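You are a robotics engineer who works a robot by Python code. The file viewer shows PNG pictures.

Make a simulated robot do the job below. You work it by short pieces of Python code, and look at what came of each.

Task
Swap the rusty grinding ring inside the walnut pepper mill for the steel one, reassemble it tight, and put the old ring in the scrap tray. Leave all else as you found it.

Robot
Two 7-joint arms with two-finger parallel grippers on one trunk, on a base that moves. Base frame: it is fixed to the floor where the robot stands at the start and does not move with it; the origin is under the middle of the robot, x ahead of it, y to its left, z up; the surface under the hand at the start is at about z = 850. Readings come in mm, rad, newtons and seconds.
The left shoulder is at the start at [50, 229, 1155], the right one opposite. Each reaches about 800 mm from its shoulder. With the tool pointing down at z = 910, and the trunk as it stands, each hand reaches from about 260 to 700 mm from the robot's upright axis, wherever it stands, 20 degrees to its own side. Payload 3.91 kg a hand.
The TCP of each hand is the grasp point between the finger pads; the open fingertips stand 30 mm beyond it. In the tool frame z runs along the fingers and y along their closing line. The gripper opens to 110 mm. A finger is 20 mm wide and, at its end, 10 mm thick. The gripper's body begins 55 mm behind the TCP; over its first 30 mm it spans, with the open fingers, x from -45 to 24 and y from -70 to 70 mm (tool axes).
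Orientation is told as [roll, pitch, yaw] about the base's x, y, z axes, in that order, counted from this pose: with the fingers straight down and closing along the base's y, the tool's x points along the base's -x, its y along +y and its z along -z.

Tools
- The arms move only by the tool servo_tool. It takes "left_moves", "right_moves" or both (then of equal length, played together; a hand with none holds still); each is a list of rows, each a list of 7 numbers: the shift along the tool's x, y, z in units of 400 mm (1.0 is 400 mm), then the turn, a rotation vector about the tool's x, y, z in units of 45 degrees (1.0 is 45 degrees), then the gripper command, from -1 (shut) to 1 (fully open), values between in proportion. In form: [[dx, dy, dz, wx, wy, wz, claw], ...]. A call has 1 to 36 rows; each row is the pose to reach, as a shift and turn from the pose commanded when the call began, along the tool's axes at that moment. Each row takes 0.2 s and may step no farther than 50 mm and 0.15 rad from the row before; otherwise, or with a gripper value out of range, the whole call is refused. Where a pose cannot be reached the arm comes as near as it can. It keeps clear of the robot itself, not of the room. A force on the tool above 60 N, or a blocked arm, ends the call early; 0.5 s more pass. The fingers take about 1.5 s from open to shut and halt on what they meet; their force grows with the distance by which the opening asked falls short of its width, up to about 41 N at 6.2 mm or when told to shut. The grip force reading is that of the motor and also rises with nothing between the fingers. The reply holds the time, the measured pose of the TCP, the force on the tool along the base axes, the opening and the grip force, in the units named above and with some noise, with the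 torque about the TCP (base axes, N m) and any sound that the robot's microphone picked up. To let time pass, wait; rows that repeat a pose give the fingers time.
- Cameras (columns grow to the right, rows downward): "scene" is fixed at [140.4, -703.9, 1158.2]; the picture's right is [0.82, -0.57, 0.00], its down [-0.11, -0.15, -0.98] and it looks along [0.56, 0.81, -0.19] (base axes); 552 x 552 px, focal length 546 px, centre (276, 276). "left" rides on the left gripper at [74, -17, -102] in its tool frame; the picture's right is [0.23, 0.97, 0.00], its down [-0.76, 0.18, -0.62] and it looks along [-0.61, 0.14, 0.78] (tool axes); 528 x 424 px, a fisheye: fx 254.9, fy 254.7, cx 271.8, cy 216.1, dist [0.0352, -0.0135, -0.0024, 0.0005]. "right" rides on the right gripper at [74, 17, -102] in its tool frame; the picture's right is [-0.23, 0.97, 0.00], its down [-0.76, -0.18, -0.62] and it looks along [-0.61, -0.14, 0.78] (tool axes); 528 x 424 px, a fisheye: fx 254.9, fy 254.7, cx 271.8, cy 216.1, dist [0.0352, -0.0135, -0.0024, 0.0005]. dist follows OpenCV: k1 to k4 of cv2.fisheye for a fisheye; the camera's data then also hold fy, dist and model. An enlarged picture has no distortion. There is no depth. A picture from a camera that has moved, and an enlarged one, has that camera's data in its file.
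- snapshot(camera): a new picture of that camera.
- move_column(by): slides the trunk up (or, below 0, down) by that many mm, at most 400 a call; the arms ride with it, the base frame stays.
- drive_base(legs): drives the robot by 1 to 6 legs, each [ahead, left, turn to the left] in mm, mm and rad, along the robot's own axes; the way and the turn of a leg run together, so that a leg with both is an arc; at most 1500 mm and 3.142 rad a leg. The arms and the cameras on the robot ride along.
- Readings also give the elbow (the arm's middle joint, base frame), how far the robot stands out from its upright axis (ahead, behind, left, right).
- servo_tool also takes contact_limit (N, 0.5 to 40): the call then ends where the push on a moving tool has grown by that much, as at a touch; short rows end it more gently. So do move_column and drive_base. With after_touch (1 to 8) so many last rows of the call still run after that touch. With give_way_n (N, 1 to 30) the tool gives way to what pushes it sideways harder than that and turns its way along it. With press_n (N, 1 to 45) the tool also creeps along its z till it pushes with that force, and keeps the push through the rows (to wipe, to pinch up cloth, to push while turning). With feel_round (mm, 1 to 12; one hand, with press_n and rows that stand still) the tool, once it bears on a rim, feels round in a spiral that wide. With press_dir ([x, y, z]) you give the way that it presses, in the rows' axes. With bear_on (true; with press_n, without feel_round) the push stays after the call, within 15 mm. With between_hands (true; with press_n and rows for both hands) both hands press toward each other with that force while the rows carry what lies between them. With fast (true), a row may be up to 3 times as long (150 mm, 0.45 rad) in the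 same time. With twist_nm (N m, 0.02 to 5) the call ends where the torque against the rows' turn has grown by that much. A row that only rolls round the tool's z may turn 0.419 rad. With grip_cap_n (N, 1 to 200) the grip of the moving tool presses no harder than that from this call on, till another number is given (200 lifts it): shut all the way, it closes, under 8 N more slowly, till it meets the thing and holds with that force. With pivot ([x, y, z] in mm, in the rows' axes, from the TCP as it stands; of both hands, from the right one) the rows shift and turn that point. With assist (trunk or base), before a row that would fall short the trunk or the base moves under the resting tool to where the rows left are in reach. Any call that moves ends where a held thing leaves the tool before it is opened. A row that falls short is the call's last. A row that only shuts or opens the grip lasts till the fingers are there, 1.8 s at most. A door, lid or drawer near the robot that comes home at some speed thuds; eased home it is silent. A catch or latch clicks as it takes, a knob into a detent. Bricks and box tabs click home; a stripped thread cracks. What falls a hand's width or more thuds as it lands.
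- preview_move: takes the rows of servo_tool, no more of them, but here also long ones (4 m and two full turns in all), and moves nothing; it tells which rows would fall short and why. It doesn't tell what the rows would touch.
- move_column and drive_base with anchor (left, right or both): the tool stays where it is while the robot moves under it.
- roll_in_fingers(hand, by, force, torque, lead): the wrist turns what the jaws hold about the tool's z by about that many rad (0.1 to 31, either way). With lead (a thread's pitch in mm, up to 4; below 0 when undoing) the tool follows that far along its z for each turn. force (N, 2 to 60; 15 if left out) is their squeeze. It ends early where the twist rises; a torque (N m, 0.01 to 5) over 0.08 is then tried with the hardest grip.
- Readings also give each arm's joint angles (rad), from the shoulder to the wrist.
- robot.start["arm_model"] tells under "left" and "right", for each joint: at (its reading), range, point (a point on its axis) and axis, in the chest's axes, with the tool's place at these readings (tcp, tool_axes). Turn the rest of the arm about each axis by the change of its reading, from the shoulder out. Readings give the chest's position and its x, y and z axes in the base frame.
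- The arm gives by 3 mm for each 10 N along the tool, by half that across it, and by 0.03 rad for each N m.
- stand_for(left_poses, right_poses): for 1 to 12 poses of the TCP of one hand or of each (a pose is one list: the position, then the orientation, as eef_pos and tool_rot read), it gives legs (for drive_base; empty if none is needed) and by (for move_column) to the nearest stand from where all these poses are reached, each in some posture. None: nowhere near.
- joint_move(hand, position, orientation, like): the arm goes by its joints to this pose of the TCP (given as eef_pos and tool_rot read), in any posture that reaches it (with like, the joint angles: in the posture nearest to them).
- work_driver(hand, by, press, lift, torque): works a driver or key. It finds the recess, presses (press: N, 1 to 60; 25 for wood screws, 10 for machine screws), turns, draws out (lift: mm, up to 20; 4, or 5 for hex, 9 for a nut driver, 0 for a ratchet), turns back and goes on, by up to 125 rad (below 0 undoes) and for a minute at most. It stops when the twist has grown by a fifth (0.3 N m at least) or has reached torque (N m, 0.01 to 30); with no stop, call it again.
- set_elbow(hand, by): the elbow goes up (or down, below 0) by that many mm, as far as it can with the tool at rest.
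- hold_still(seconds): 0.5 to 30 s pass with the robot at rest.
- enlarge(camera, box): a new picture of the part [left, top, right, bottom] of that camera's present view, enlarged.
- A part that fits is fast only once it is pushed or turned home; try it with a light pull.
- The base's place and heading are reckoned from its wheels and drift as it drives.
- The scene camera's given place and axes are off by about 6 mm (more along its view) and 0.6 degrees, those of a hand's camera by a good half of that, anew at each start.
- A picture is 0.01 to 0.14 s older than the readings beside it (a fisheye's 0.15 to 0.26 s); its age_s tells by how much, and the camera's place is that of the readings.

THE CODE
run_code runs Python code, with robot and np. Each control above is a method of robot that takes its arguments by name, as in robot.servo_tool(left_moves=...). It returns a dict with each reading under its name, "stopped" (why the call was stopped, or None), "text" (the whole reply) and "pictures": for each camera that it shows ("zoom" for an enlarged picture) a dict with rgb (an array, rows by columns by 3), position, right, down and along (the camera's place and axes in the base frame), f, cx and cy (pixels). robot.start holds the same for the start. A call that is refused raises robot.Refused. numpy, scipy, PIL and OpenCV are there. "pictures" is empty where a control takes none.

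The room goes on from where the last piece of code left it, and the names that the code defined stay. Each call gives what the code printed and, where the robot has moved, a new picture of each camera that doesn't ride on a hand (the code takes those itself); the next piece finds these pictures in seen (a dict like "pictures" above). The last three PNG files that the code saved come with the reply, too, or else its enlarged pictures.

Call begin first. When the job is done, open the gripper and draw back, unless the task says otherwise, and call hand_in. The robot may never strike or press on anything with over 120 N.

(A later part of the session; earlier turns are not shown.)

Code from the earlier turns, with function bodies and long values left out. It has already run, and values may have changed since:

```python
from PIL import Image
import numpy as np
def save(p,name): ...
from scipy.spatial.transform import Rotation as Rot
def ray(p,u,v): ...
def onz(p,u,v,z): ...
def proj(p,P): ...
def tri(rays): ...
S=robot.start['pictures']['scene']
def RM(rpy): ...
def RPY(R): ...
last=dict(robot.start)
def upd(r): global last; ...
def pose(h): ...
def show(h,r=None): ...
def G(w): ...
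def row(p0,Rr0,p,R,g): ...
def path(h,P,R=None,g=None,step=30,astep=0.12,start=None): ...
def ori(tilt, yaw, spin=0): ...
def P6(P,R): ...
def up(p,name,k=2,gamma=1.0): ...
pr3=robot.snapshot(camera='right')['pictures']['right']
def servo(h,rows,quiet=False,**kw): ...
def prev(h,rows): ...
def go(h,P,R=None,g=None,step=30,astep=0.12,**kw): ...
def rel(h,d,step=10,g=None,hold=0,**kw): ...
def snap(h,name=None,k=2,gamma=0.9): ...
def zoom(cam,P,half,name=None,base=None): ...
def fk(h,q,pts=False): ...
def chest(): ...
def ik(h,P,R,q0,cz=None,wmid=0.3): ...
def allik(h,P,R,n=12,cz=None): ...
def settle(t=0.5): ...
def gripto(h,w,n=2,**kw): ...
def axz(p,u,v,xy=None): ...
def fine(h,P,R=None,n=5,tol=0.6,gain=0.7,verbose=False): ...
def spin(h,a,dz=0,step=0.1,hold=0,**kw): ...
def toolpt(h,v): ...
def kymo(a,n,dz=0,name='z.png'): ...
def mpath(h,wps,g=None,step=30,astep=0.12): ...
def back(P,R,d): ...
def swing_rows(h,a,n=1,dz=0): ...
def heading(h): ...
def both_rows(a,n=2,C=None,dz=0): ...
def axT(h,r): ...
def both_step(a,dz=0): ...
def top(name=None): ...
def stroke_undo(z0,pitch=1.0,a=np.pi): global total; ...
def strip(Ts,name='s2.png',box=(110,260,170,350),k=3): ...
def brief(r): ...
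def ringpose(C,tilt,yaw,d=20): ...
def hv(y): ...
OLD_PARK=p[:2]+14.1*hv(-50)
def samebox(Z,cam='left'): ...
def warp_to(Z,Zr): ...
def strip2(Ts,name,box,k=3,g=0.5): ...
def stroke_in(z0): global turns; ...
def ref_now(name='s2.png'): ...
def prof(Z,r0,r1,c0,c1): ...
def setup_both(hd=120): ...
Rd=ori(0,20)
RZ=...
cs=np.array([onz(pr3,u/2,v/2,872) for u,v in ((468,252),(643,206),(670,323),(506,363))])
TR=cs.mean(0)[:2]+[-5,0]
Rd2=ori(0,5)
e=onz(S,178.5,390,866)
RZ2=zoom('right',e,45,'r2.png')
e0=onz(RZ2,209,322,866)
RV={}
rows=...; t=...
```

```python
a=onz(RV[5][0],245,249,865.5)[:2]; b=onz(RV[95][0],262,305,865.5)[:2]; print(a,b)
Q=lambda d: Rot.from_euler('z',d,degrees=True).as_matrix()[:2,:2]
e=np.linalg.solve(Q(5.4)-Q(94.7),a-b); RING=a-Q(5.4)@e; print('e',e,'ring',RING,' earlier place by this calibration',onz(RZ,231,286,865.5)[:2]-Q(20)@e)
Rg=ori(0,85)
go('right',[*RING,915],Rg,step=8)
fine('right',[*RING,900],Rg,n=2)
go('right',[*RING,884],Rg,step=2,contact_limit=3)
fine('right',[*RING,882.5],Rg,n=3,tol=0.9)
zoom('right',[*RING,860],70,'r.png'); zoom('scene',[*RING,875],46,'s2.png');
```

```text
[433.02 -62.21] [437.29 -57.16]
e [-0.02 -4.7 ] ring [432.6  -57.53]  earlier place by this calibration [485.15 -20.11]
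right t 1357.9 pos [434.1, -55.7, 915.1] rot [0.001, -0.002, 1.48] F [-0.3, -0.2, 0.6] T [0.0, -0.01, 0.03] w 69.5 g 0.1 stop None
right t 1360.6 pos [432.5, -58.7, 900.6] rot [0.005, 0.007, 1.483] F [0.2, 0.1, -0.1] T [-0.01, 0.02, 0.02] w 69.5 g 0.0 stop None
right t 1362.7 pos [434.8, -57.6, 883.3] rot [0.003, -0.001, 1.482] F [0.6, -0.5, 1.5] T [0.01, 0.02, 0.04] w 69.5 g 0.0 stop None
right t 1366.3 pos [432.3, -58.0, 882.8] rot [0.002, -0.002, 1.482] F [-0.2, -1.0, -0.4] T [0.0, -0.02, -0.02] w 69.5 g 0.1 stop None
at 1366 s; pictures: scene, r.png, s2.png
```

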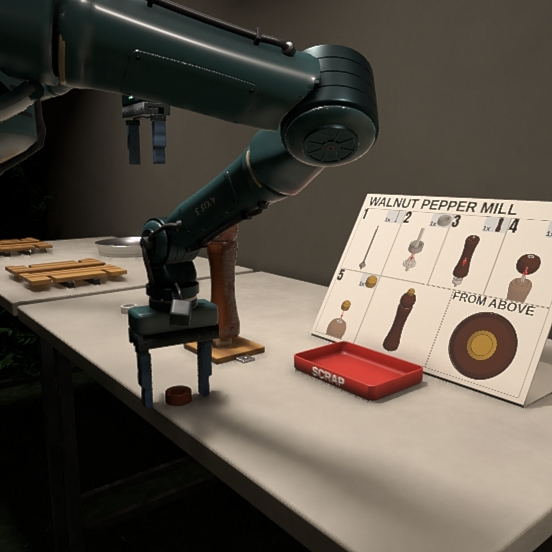

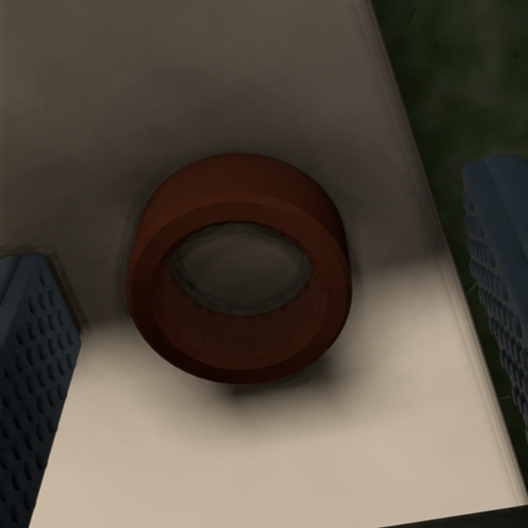

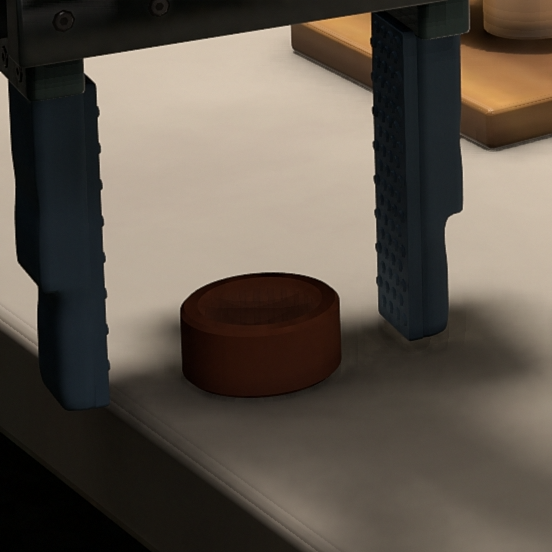

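```python
rel('right',[2.6,-0.9,0],step=1,hold=2)
gripto('right',46); settle(); show('right')
zoom('right',[*RING,860],70,'r.png'); zoom('scene',[*RING,875],46,'s2.png');
```

```text
right t 1367.4 pos [433.4, -57.4, 884.4] rot [0.002, -0.002, 1.482] F [-0.2, -0.2, -0.8] T [0.01, -0.01, -0.01] w 69.5 g 0.1 stop None
right t 1369.0 pos [433.4, -57.4, 884.4] rot [0.002, -0.002, 1.482] F [1.0, -1.0, -0.2] T [0.02, 0.0, -0.04] w 45.9 g 0.1 stop None
right t 1369.5 pos [433.4, -57.4, 884.4] rot [0.002, -0.002, 1.482] F [0.0, -0.2, 0.2] T [-0.03, 0.0, 0.02] w 45.9 g 0.1 stop None
at 1370 s; pictures: scene, r.png, s2.png
```

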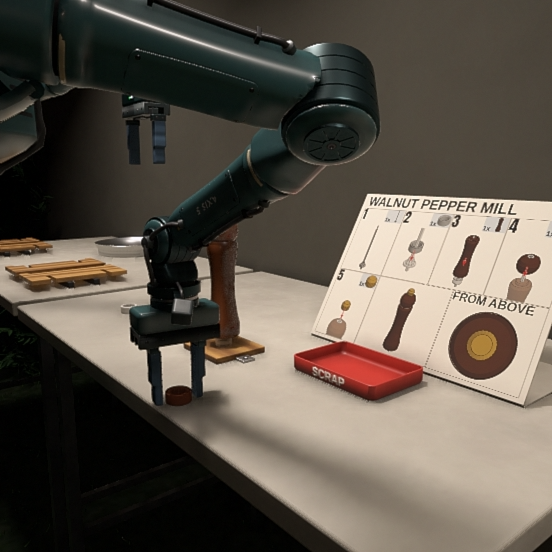

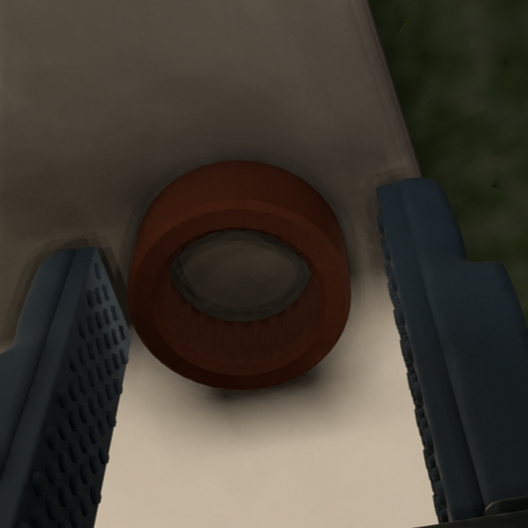

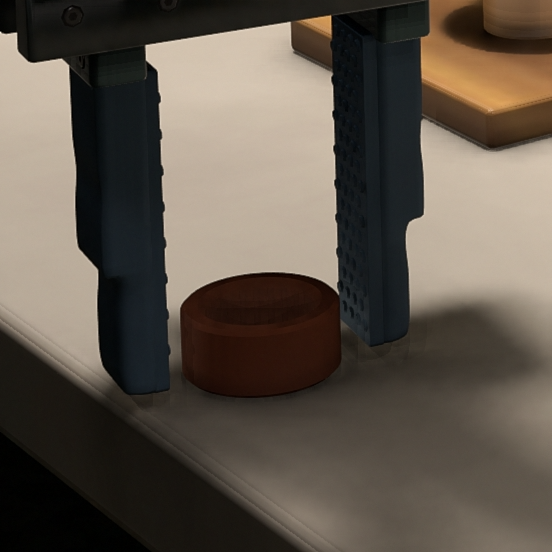

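```python
rel('right',[0.6,-0.3,-1.5],step=0.8,hold=2)
gripto('right',39,grip_cap_n=6); settle(); show('right')
gripto('right',33.5,n=4,grip_cap_n=6); settle(); show('right')
zoom('right',[*RING,860],70,'r.png'); zoom('scene',[*RING,875],46,'s2.png');
```

```text
right t 1370.6 pos [433.8, -59.3, 880.2] rot [0.002, -0.002, 1.482] F [0.8, -0.3, -0.2] T [0.01, -0.01, 0.02] w 45.9 g 0.1 stop None
right t 1372.7 pos [433.8, -59.3, 880.3] rot [0.002, -0.002, 1.482] F [0.2, -0.3, 0.5] T [0.0, -0.01, -0.03] w 38.0 g 0.1 stop None
right t 1373.2 pos [433.8, -59.2, 880.3] rot [0.002, -0.002, 1.482] F [0.3, 0.7, -0.4] T [-0.04, 0.0, 0.01] w 38.0 g 0.0 stop None
right t 1374.4 pos [433.8, -59.2, 880.3] rot [0.002, -0.002, 1.482] F [-0.4, 0.5, -0.5] T [-0.03, 0.0, 0.0] w 35.6 g 4.1 stop None
right t 1374.9 pos [433.8, -59.2, 880.3] rot [0.002, -0.002, 1.482] F [0.5, 0.6, 0.1] T [0.0, -0.02, -0.02] w 35.6 g 4.3 stop None
at 1375 s; pictures: scene, r.png, s2.png
```

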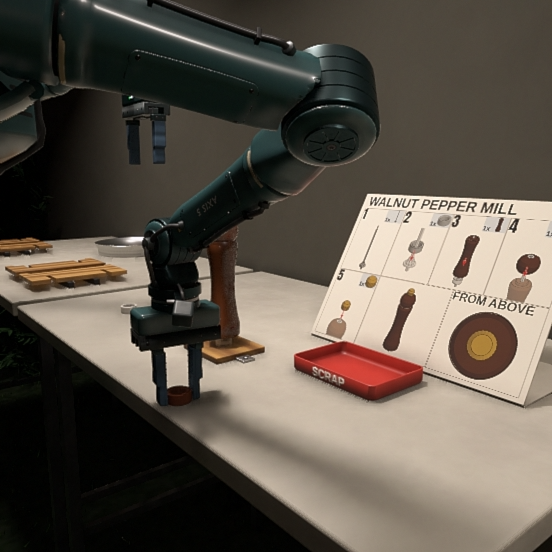

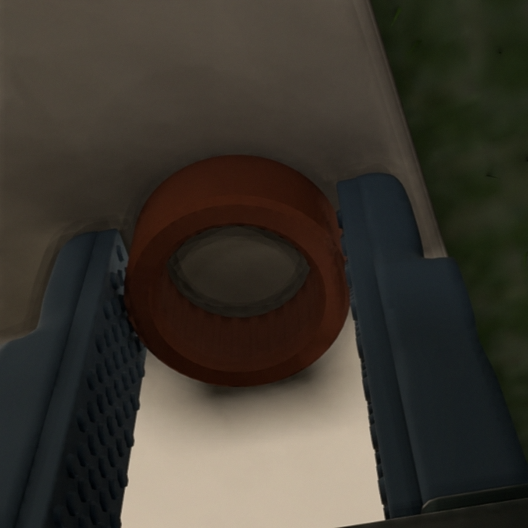

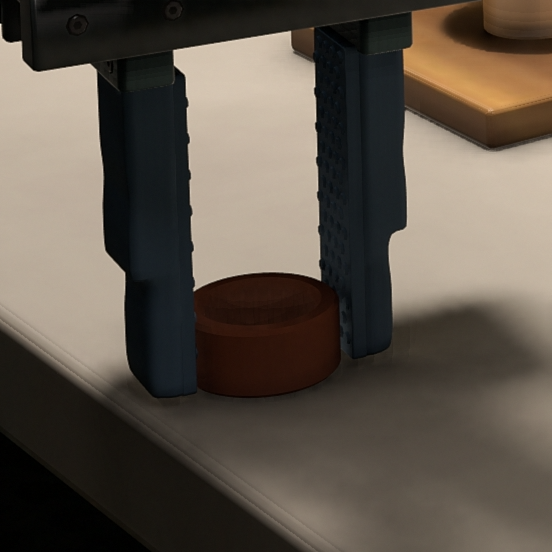

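```python
gripto('right',30,n=4,grip_cap_n=11); settle(); show('right')
if last['right_gripper_width']>34:
    rel('right',[0,0,8],step=2,hold=1)
    rel('right',[70,-40,4],step=6,hold=2); print(last['right_mean force'])
zoom('right',toolpt('right',[0,0,22]),70,'r.png'); zoom('scene',toolpt('right',[0,0,10]),46,'s2.png');
```

```text
right t 1376.1 pos [433.8, -59.2, 880.3] rot [0.002, -0.002, 1.482] F [0.8, 0.0, -0.9] T [0.0, 0.01, 0.0] w 35.3 g 11.9 stop None
right t 1376.6 pos [433.8, -59.2, 880.3] rot [0.002, -0.002, 1.482] F [-0.5, 0.6, -0.5] T [0.01, -0.01, 0.01] w 35.3 g 11.0 stop None
right t 1377.8 pos [435.8, -58.5, 889.6] rot [0.002, -0.002, 1.482] F [1.1, 0.2, -0.6] T [-0.03, -0.03, 0.0] w 35.3 g 11.3 stop None
right t 1381.1 pos [501.1, -97.8, 892.9] rot [-0.007, 0.0, 1.485] F [-0.5, -0.1, -0.1] T [-0.03, 0.01, -0.01] w 35.3 g 11.3 stop None
  >> ['right hand out of reach, approached as far as the arm can: row 14 (row 14: joint 3, 7 at its end (1 is at the shoulder); short by 3.0 mm and 0.0 rad)', "right joints allow a turn about the tool's z of: [6.109, 0.0]"]
[-0.01, -0.15, 0.21]
at 1381 s; pictures: scene, r.png, s2.png
```

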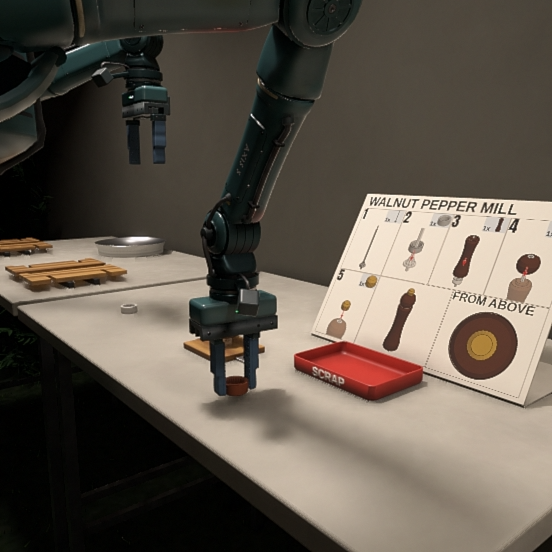

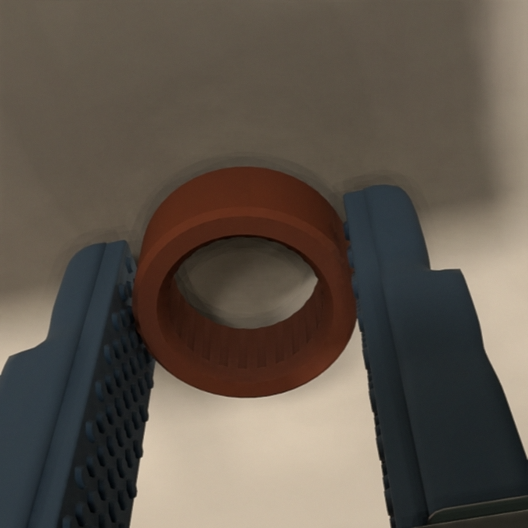

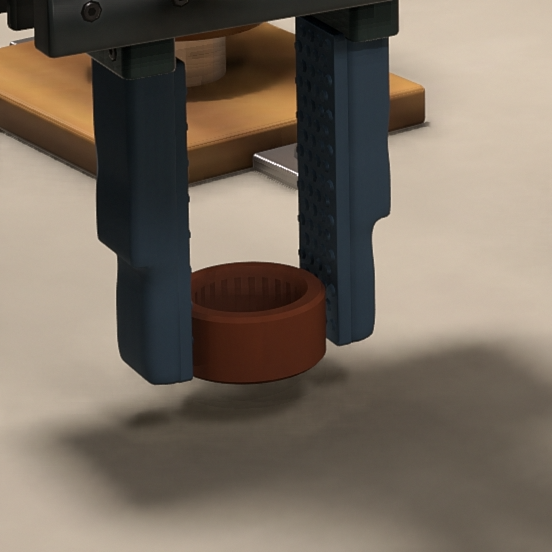

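```python
TR=np.array([695,-130])
rows=mpath('right',[([510,-105,915],ori(0,5)),([580,-125,935],ori(0,5)),([*TR,935],ori(0,5)),([*TR,905],ori(0,5))],step=15,astep=0.1); t=prev('right',rows); print(len(rows),t)
if 'every row' in t:
    servo('right',rows,contact_limit=6); snap('right','r.png'); zoom('scene',[*TR,880],80,'s2.png')
```

```text
30 every row is in reach
right t 1393.2 pos [695.7, -130.3, 904.1] rot [-0.002, 0.005, 0.089] F [0.2, -0.5, -1.3] T [-0.01, 0.0, 0.02] w 35.3 g 11.3 stop None
at 1393 s; pictures: scene, r.png, s2.png
```

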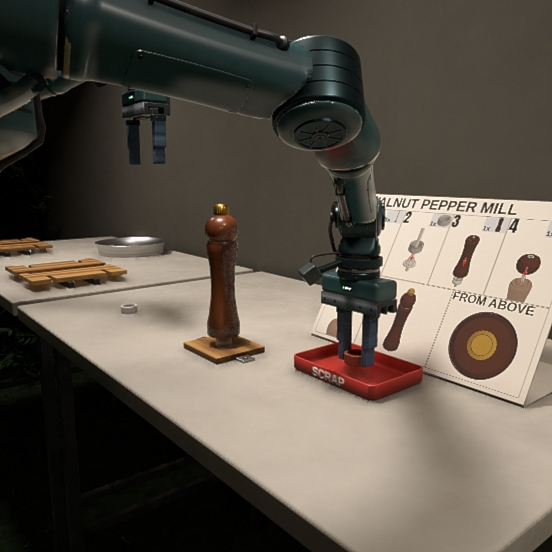

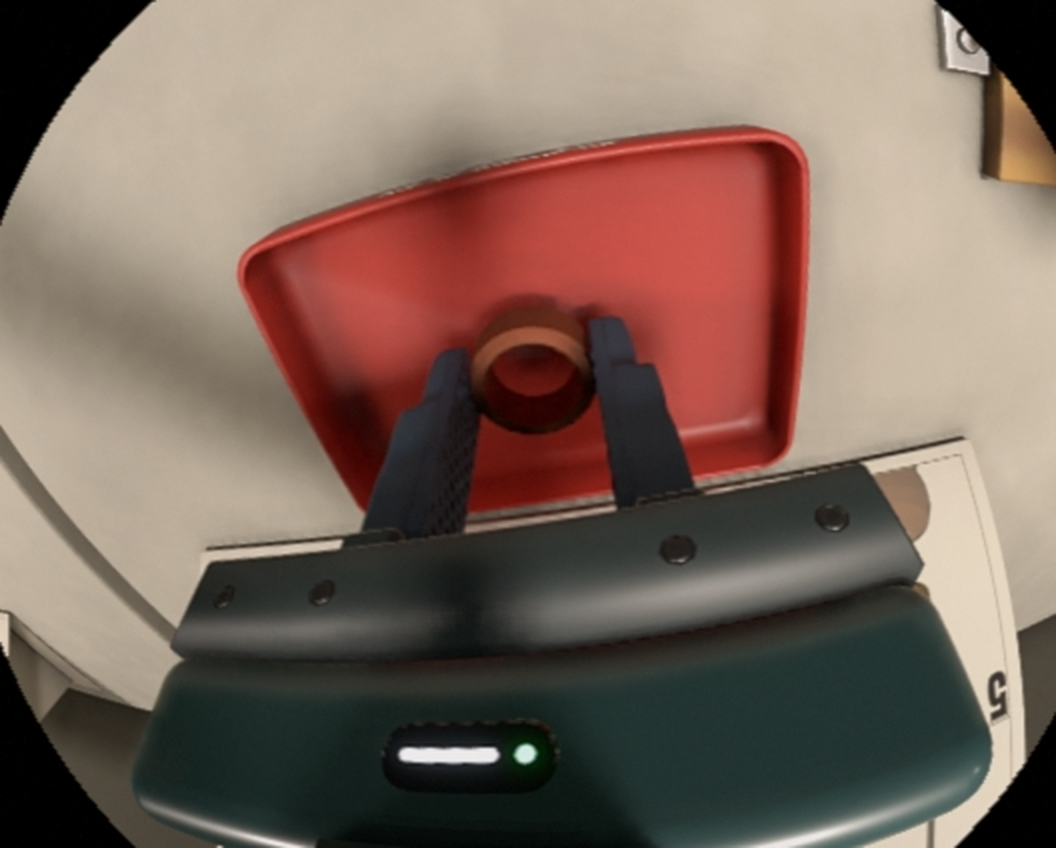

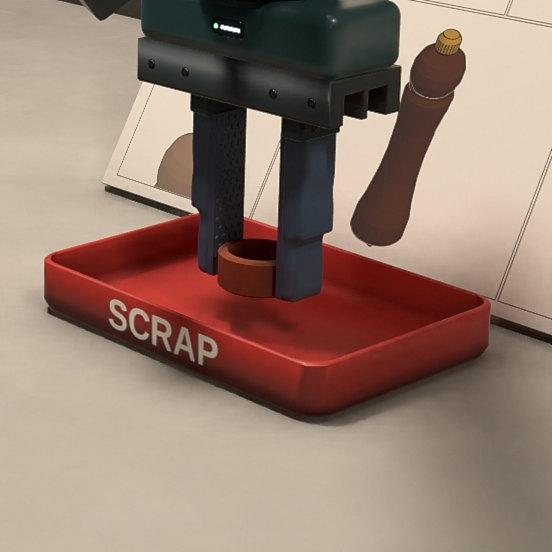

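```python
r=rel('right',[0,0,-26],step=0.9,contact_limit=2.5); settle(); show('right')
if last['right_eef_pos'][2]<890:
    gripto('right',60,grip_cap_n=200)
    rel('right',[0,0,60],step=8)
    go('right',[620,-170,1050],ori(0,0),step=25,g=1.0)
    snap('right','r.png')
    go('right',[520,-290,1200],ori(0,0),step=25,g=1.0)
    settle(2.0); show('left'); show('right')
    zoom('scene',[640,-10,960],130,'s2.png')
    fin=robot.snapshot(camera='scene')['pictures']['scene']
    Image.fromarray(np.hstack([S['rgb'],fin['rgb']]).astype(np.uint8)).save('cmp.png')
print([k for k in last.keys() if not k.startswith(('left_','right_','stopped in'))])
```

```text
right t 1398.7 pos [694.6, -129.2, 886.5] rot [-0.002, 0.005, 0.089] F [0.8, -0.3, -0.9] T [-0.02, 0.02, 0.02] w 35.3 g 11.0 stop stopped in row 25 (right hand): the force on the tool changed by as much as was asked; the commanded pose now lies on the row's line, as far along as the tool got
  >> ["right joints allow a turn about the tool's z of: [5.585, -0.349]", "stopped in row 25 (right hand): the force on the tool changed by as much as was asked; the commanded pose now lies on the row's line, as far along as the tool got"]
right t 1399.2 pos [695.4, -129.1, 888.3] rot [-0.002, 0.005, 0.089] F [0.0, 0.6, -0.2] T [0.05, 0.0, 0.02] w 35.3 g 11.7 stop None
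right t 1401.0 pos [694.0, -130.0, 885.5] rot [-0.002, 0.005, 0.089] F [-0.1, 0.0, -0.2] T [0.0, -0.02, 0.0] w 60.1 g 0.1 stop None
right t 1402.9 pos [694.3, -130.5, 944.8] rot [-0.002, 0.003, 0.089] F [0.3, -0.2, -0.9] T [-0.01, 0.03, -0.01] w 60.1 g 0.0 stop None
right t 1404.5 pos [622.1, -171.4, 1053.0] rot [0.007, -0.002, -0.001] F [0.4, 0.0, 0.1] T [0.01, 0.0, 0.0] w 110.1 g 0.0 stop None
right t 1406.8 pos [518.3, -286.8, 1197.5] rot [-0.003, 0.003, -0.001] F [0.2, 0.3, 0.7] T [-0.02, -0.01, 0.03] w 110.1 g 0.2 stop None
left t 1408.8 pos [539.2, 281.4, 1202.8] rot [0.001, 0.006, -0.004] F [0.3, 0.5, -0.9] T [-0.01, -0.01, -0.01] w 109.4 g 0.1 stop None
right t 1408.8 pos [518.2, -286.5, 1197.7] rot [-0.003, 0.005, -0.001] F [1.2, -0.2, -0.4] T [0.03, 0.03, 0.02] w 110.1 g 0.0 stop None
['stopped', 'text', 'time', 'trunk travel left (down, up)', 'robot x, y, heading', 'stands out', 'chest position', 'chest axes', 'pictures', 'arm_model', "right joints allow a turn about the tool's z of", 'left hand out of reach, approached as far as the arm can', "left joints allow a turn about the tool's z of", 'fingers rolled', 'strokes', 'right hand out of reach, approached as far as the arm can']
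at 1409 s; pictures: scene, r.png, s2.png, cmp.png
```

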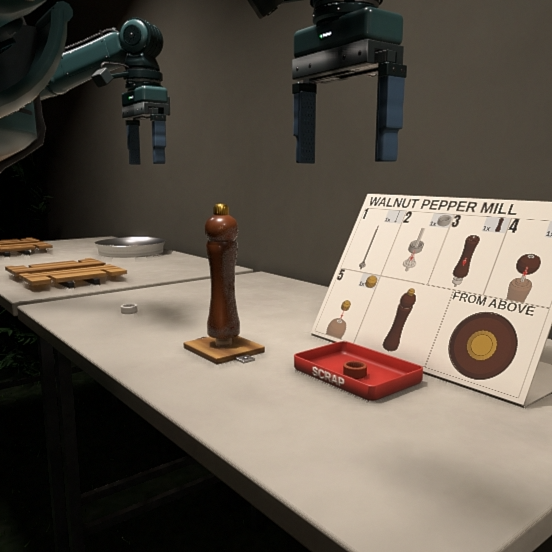

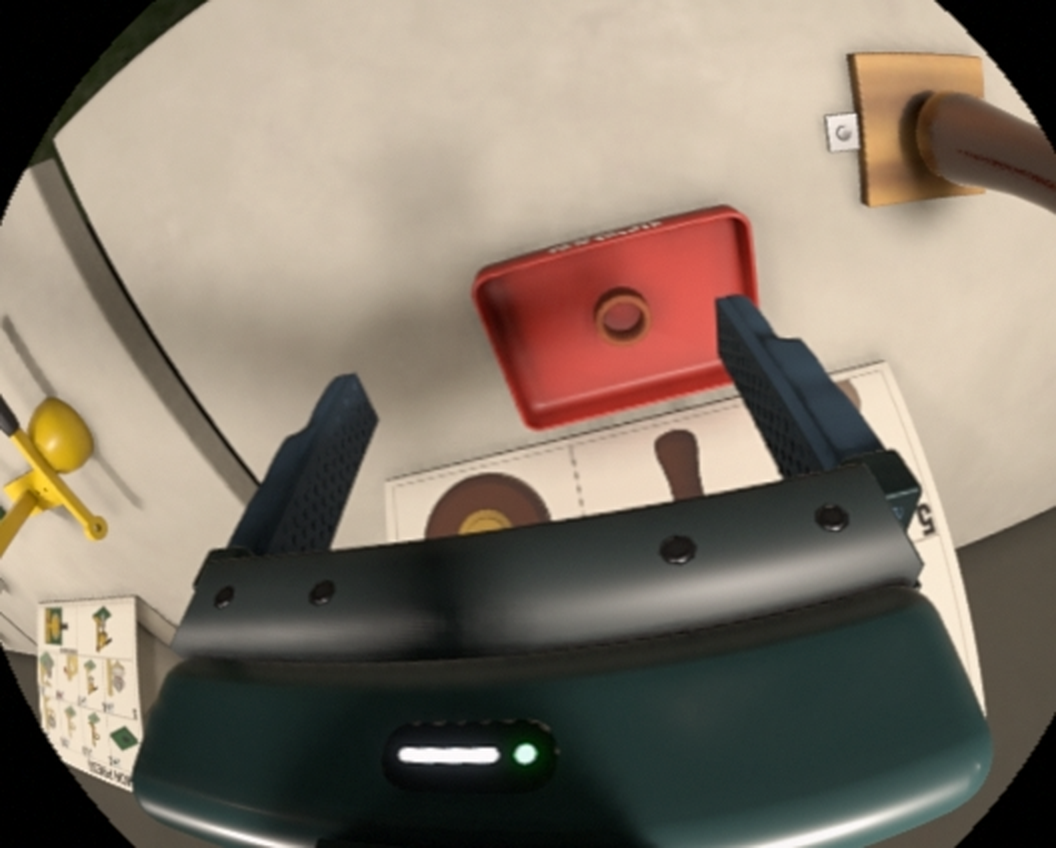

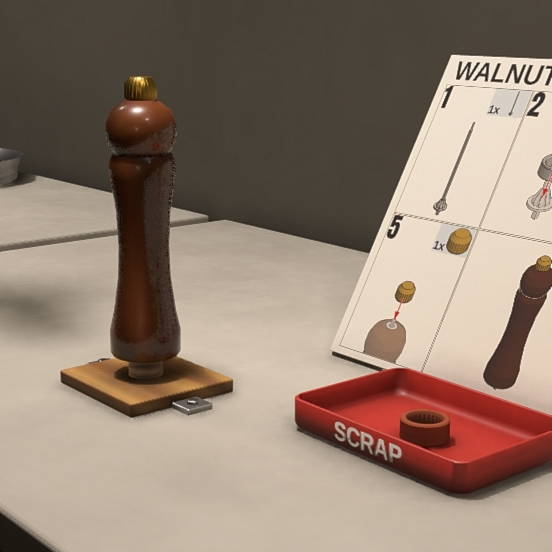

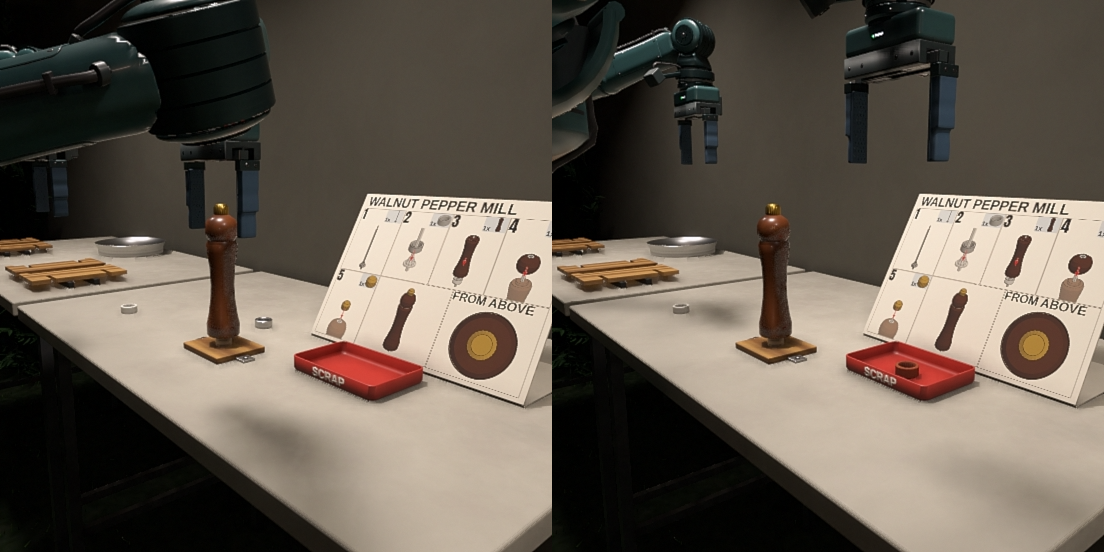

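Request:
hand_in()

```text
Handed in.
```

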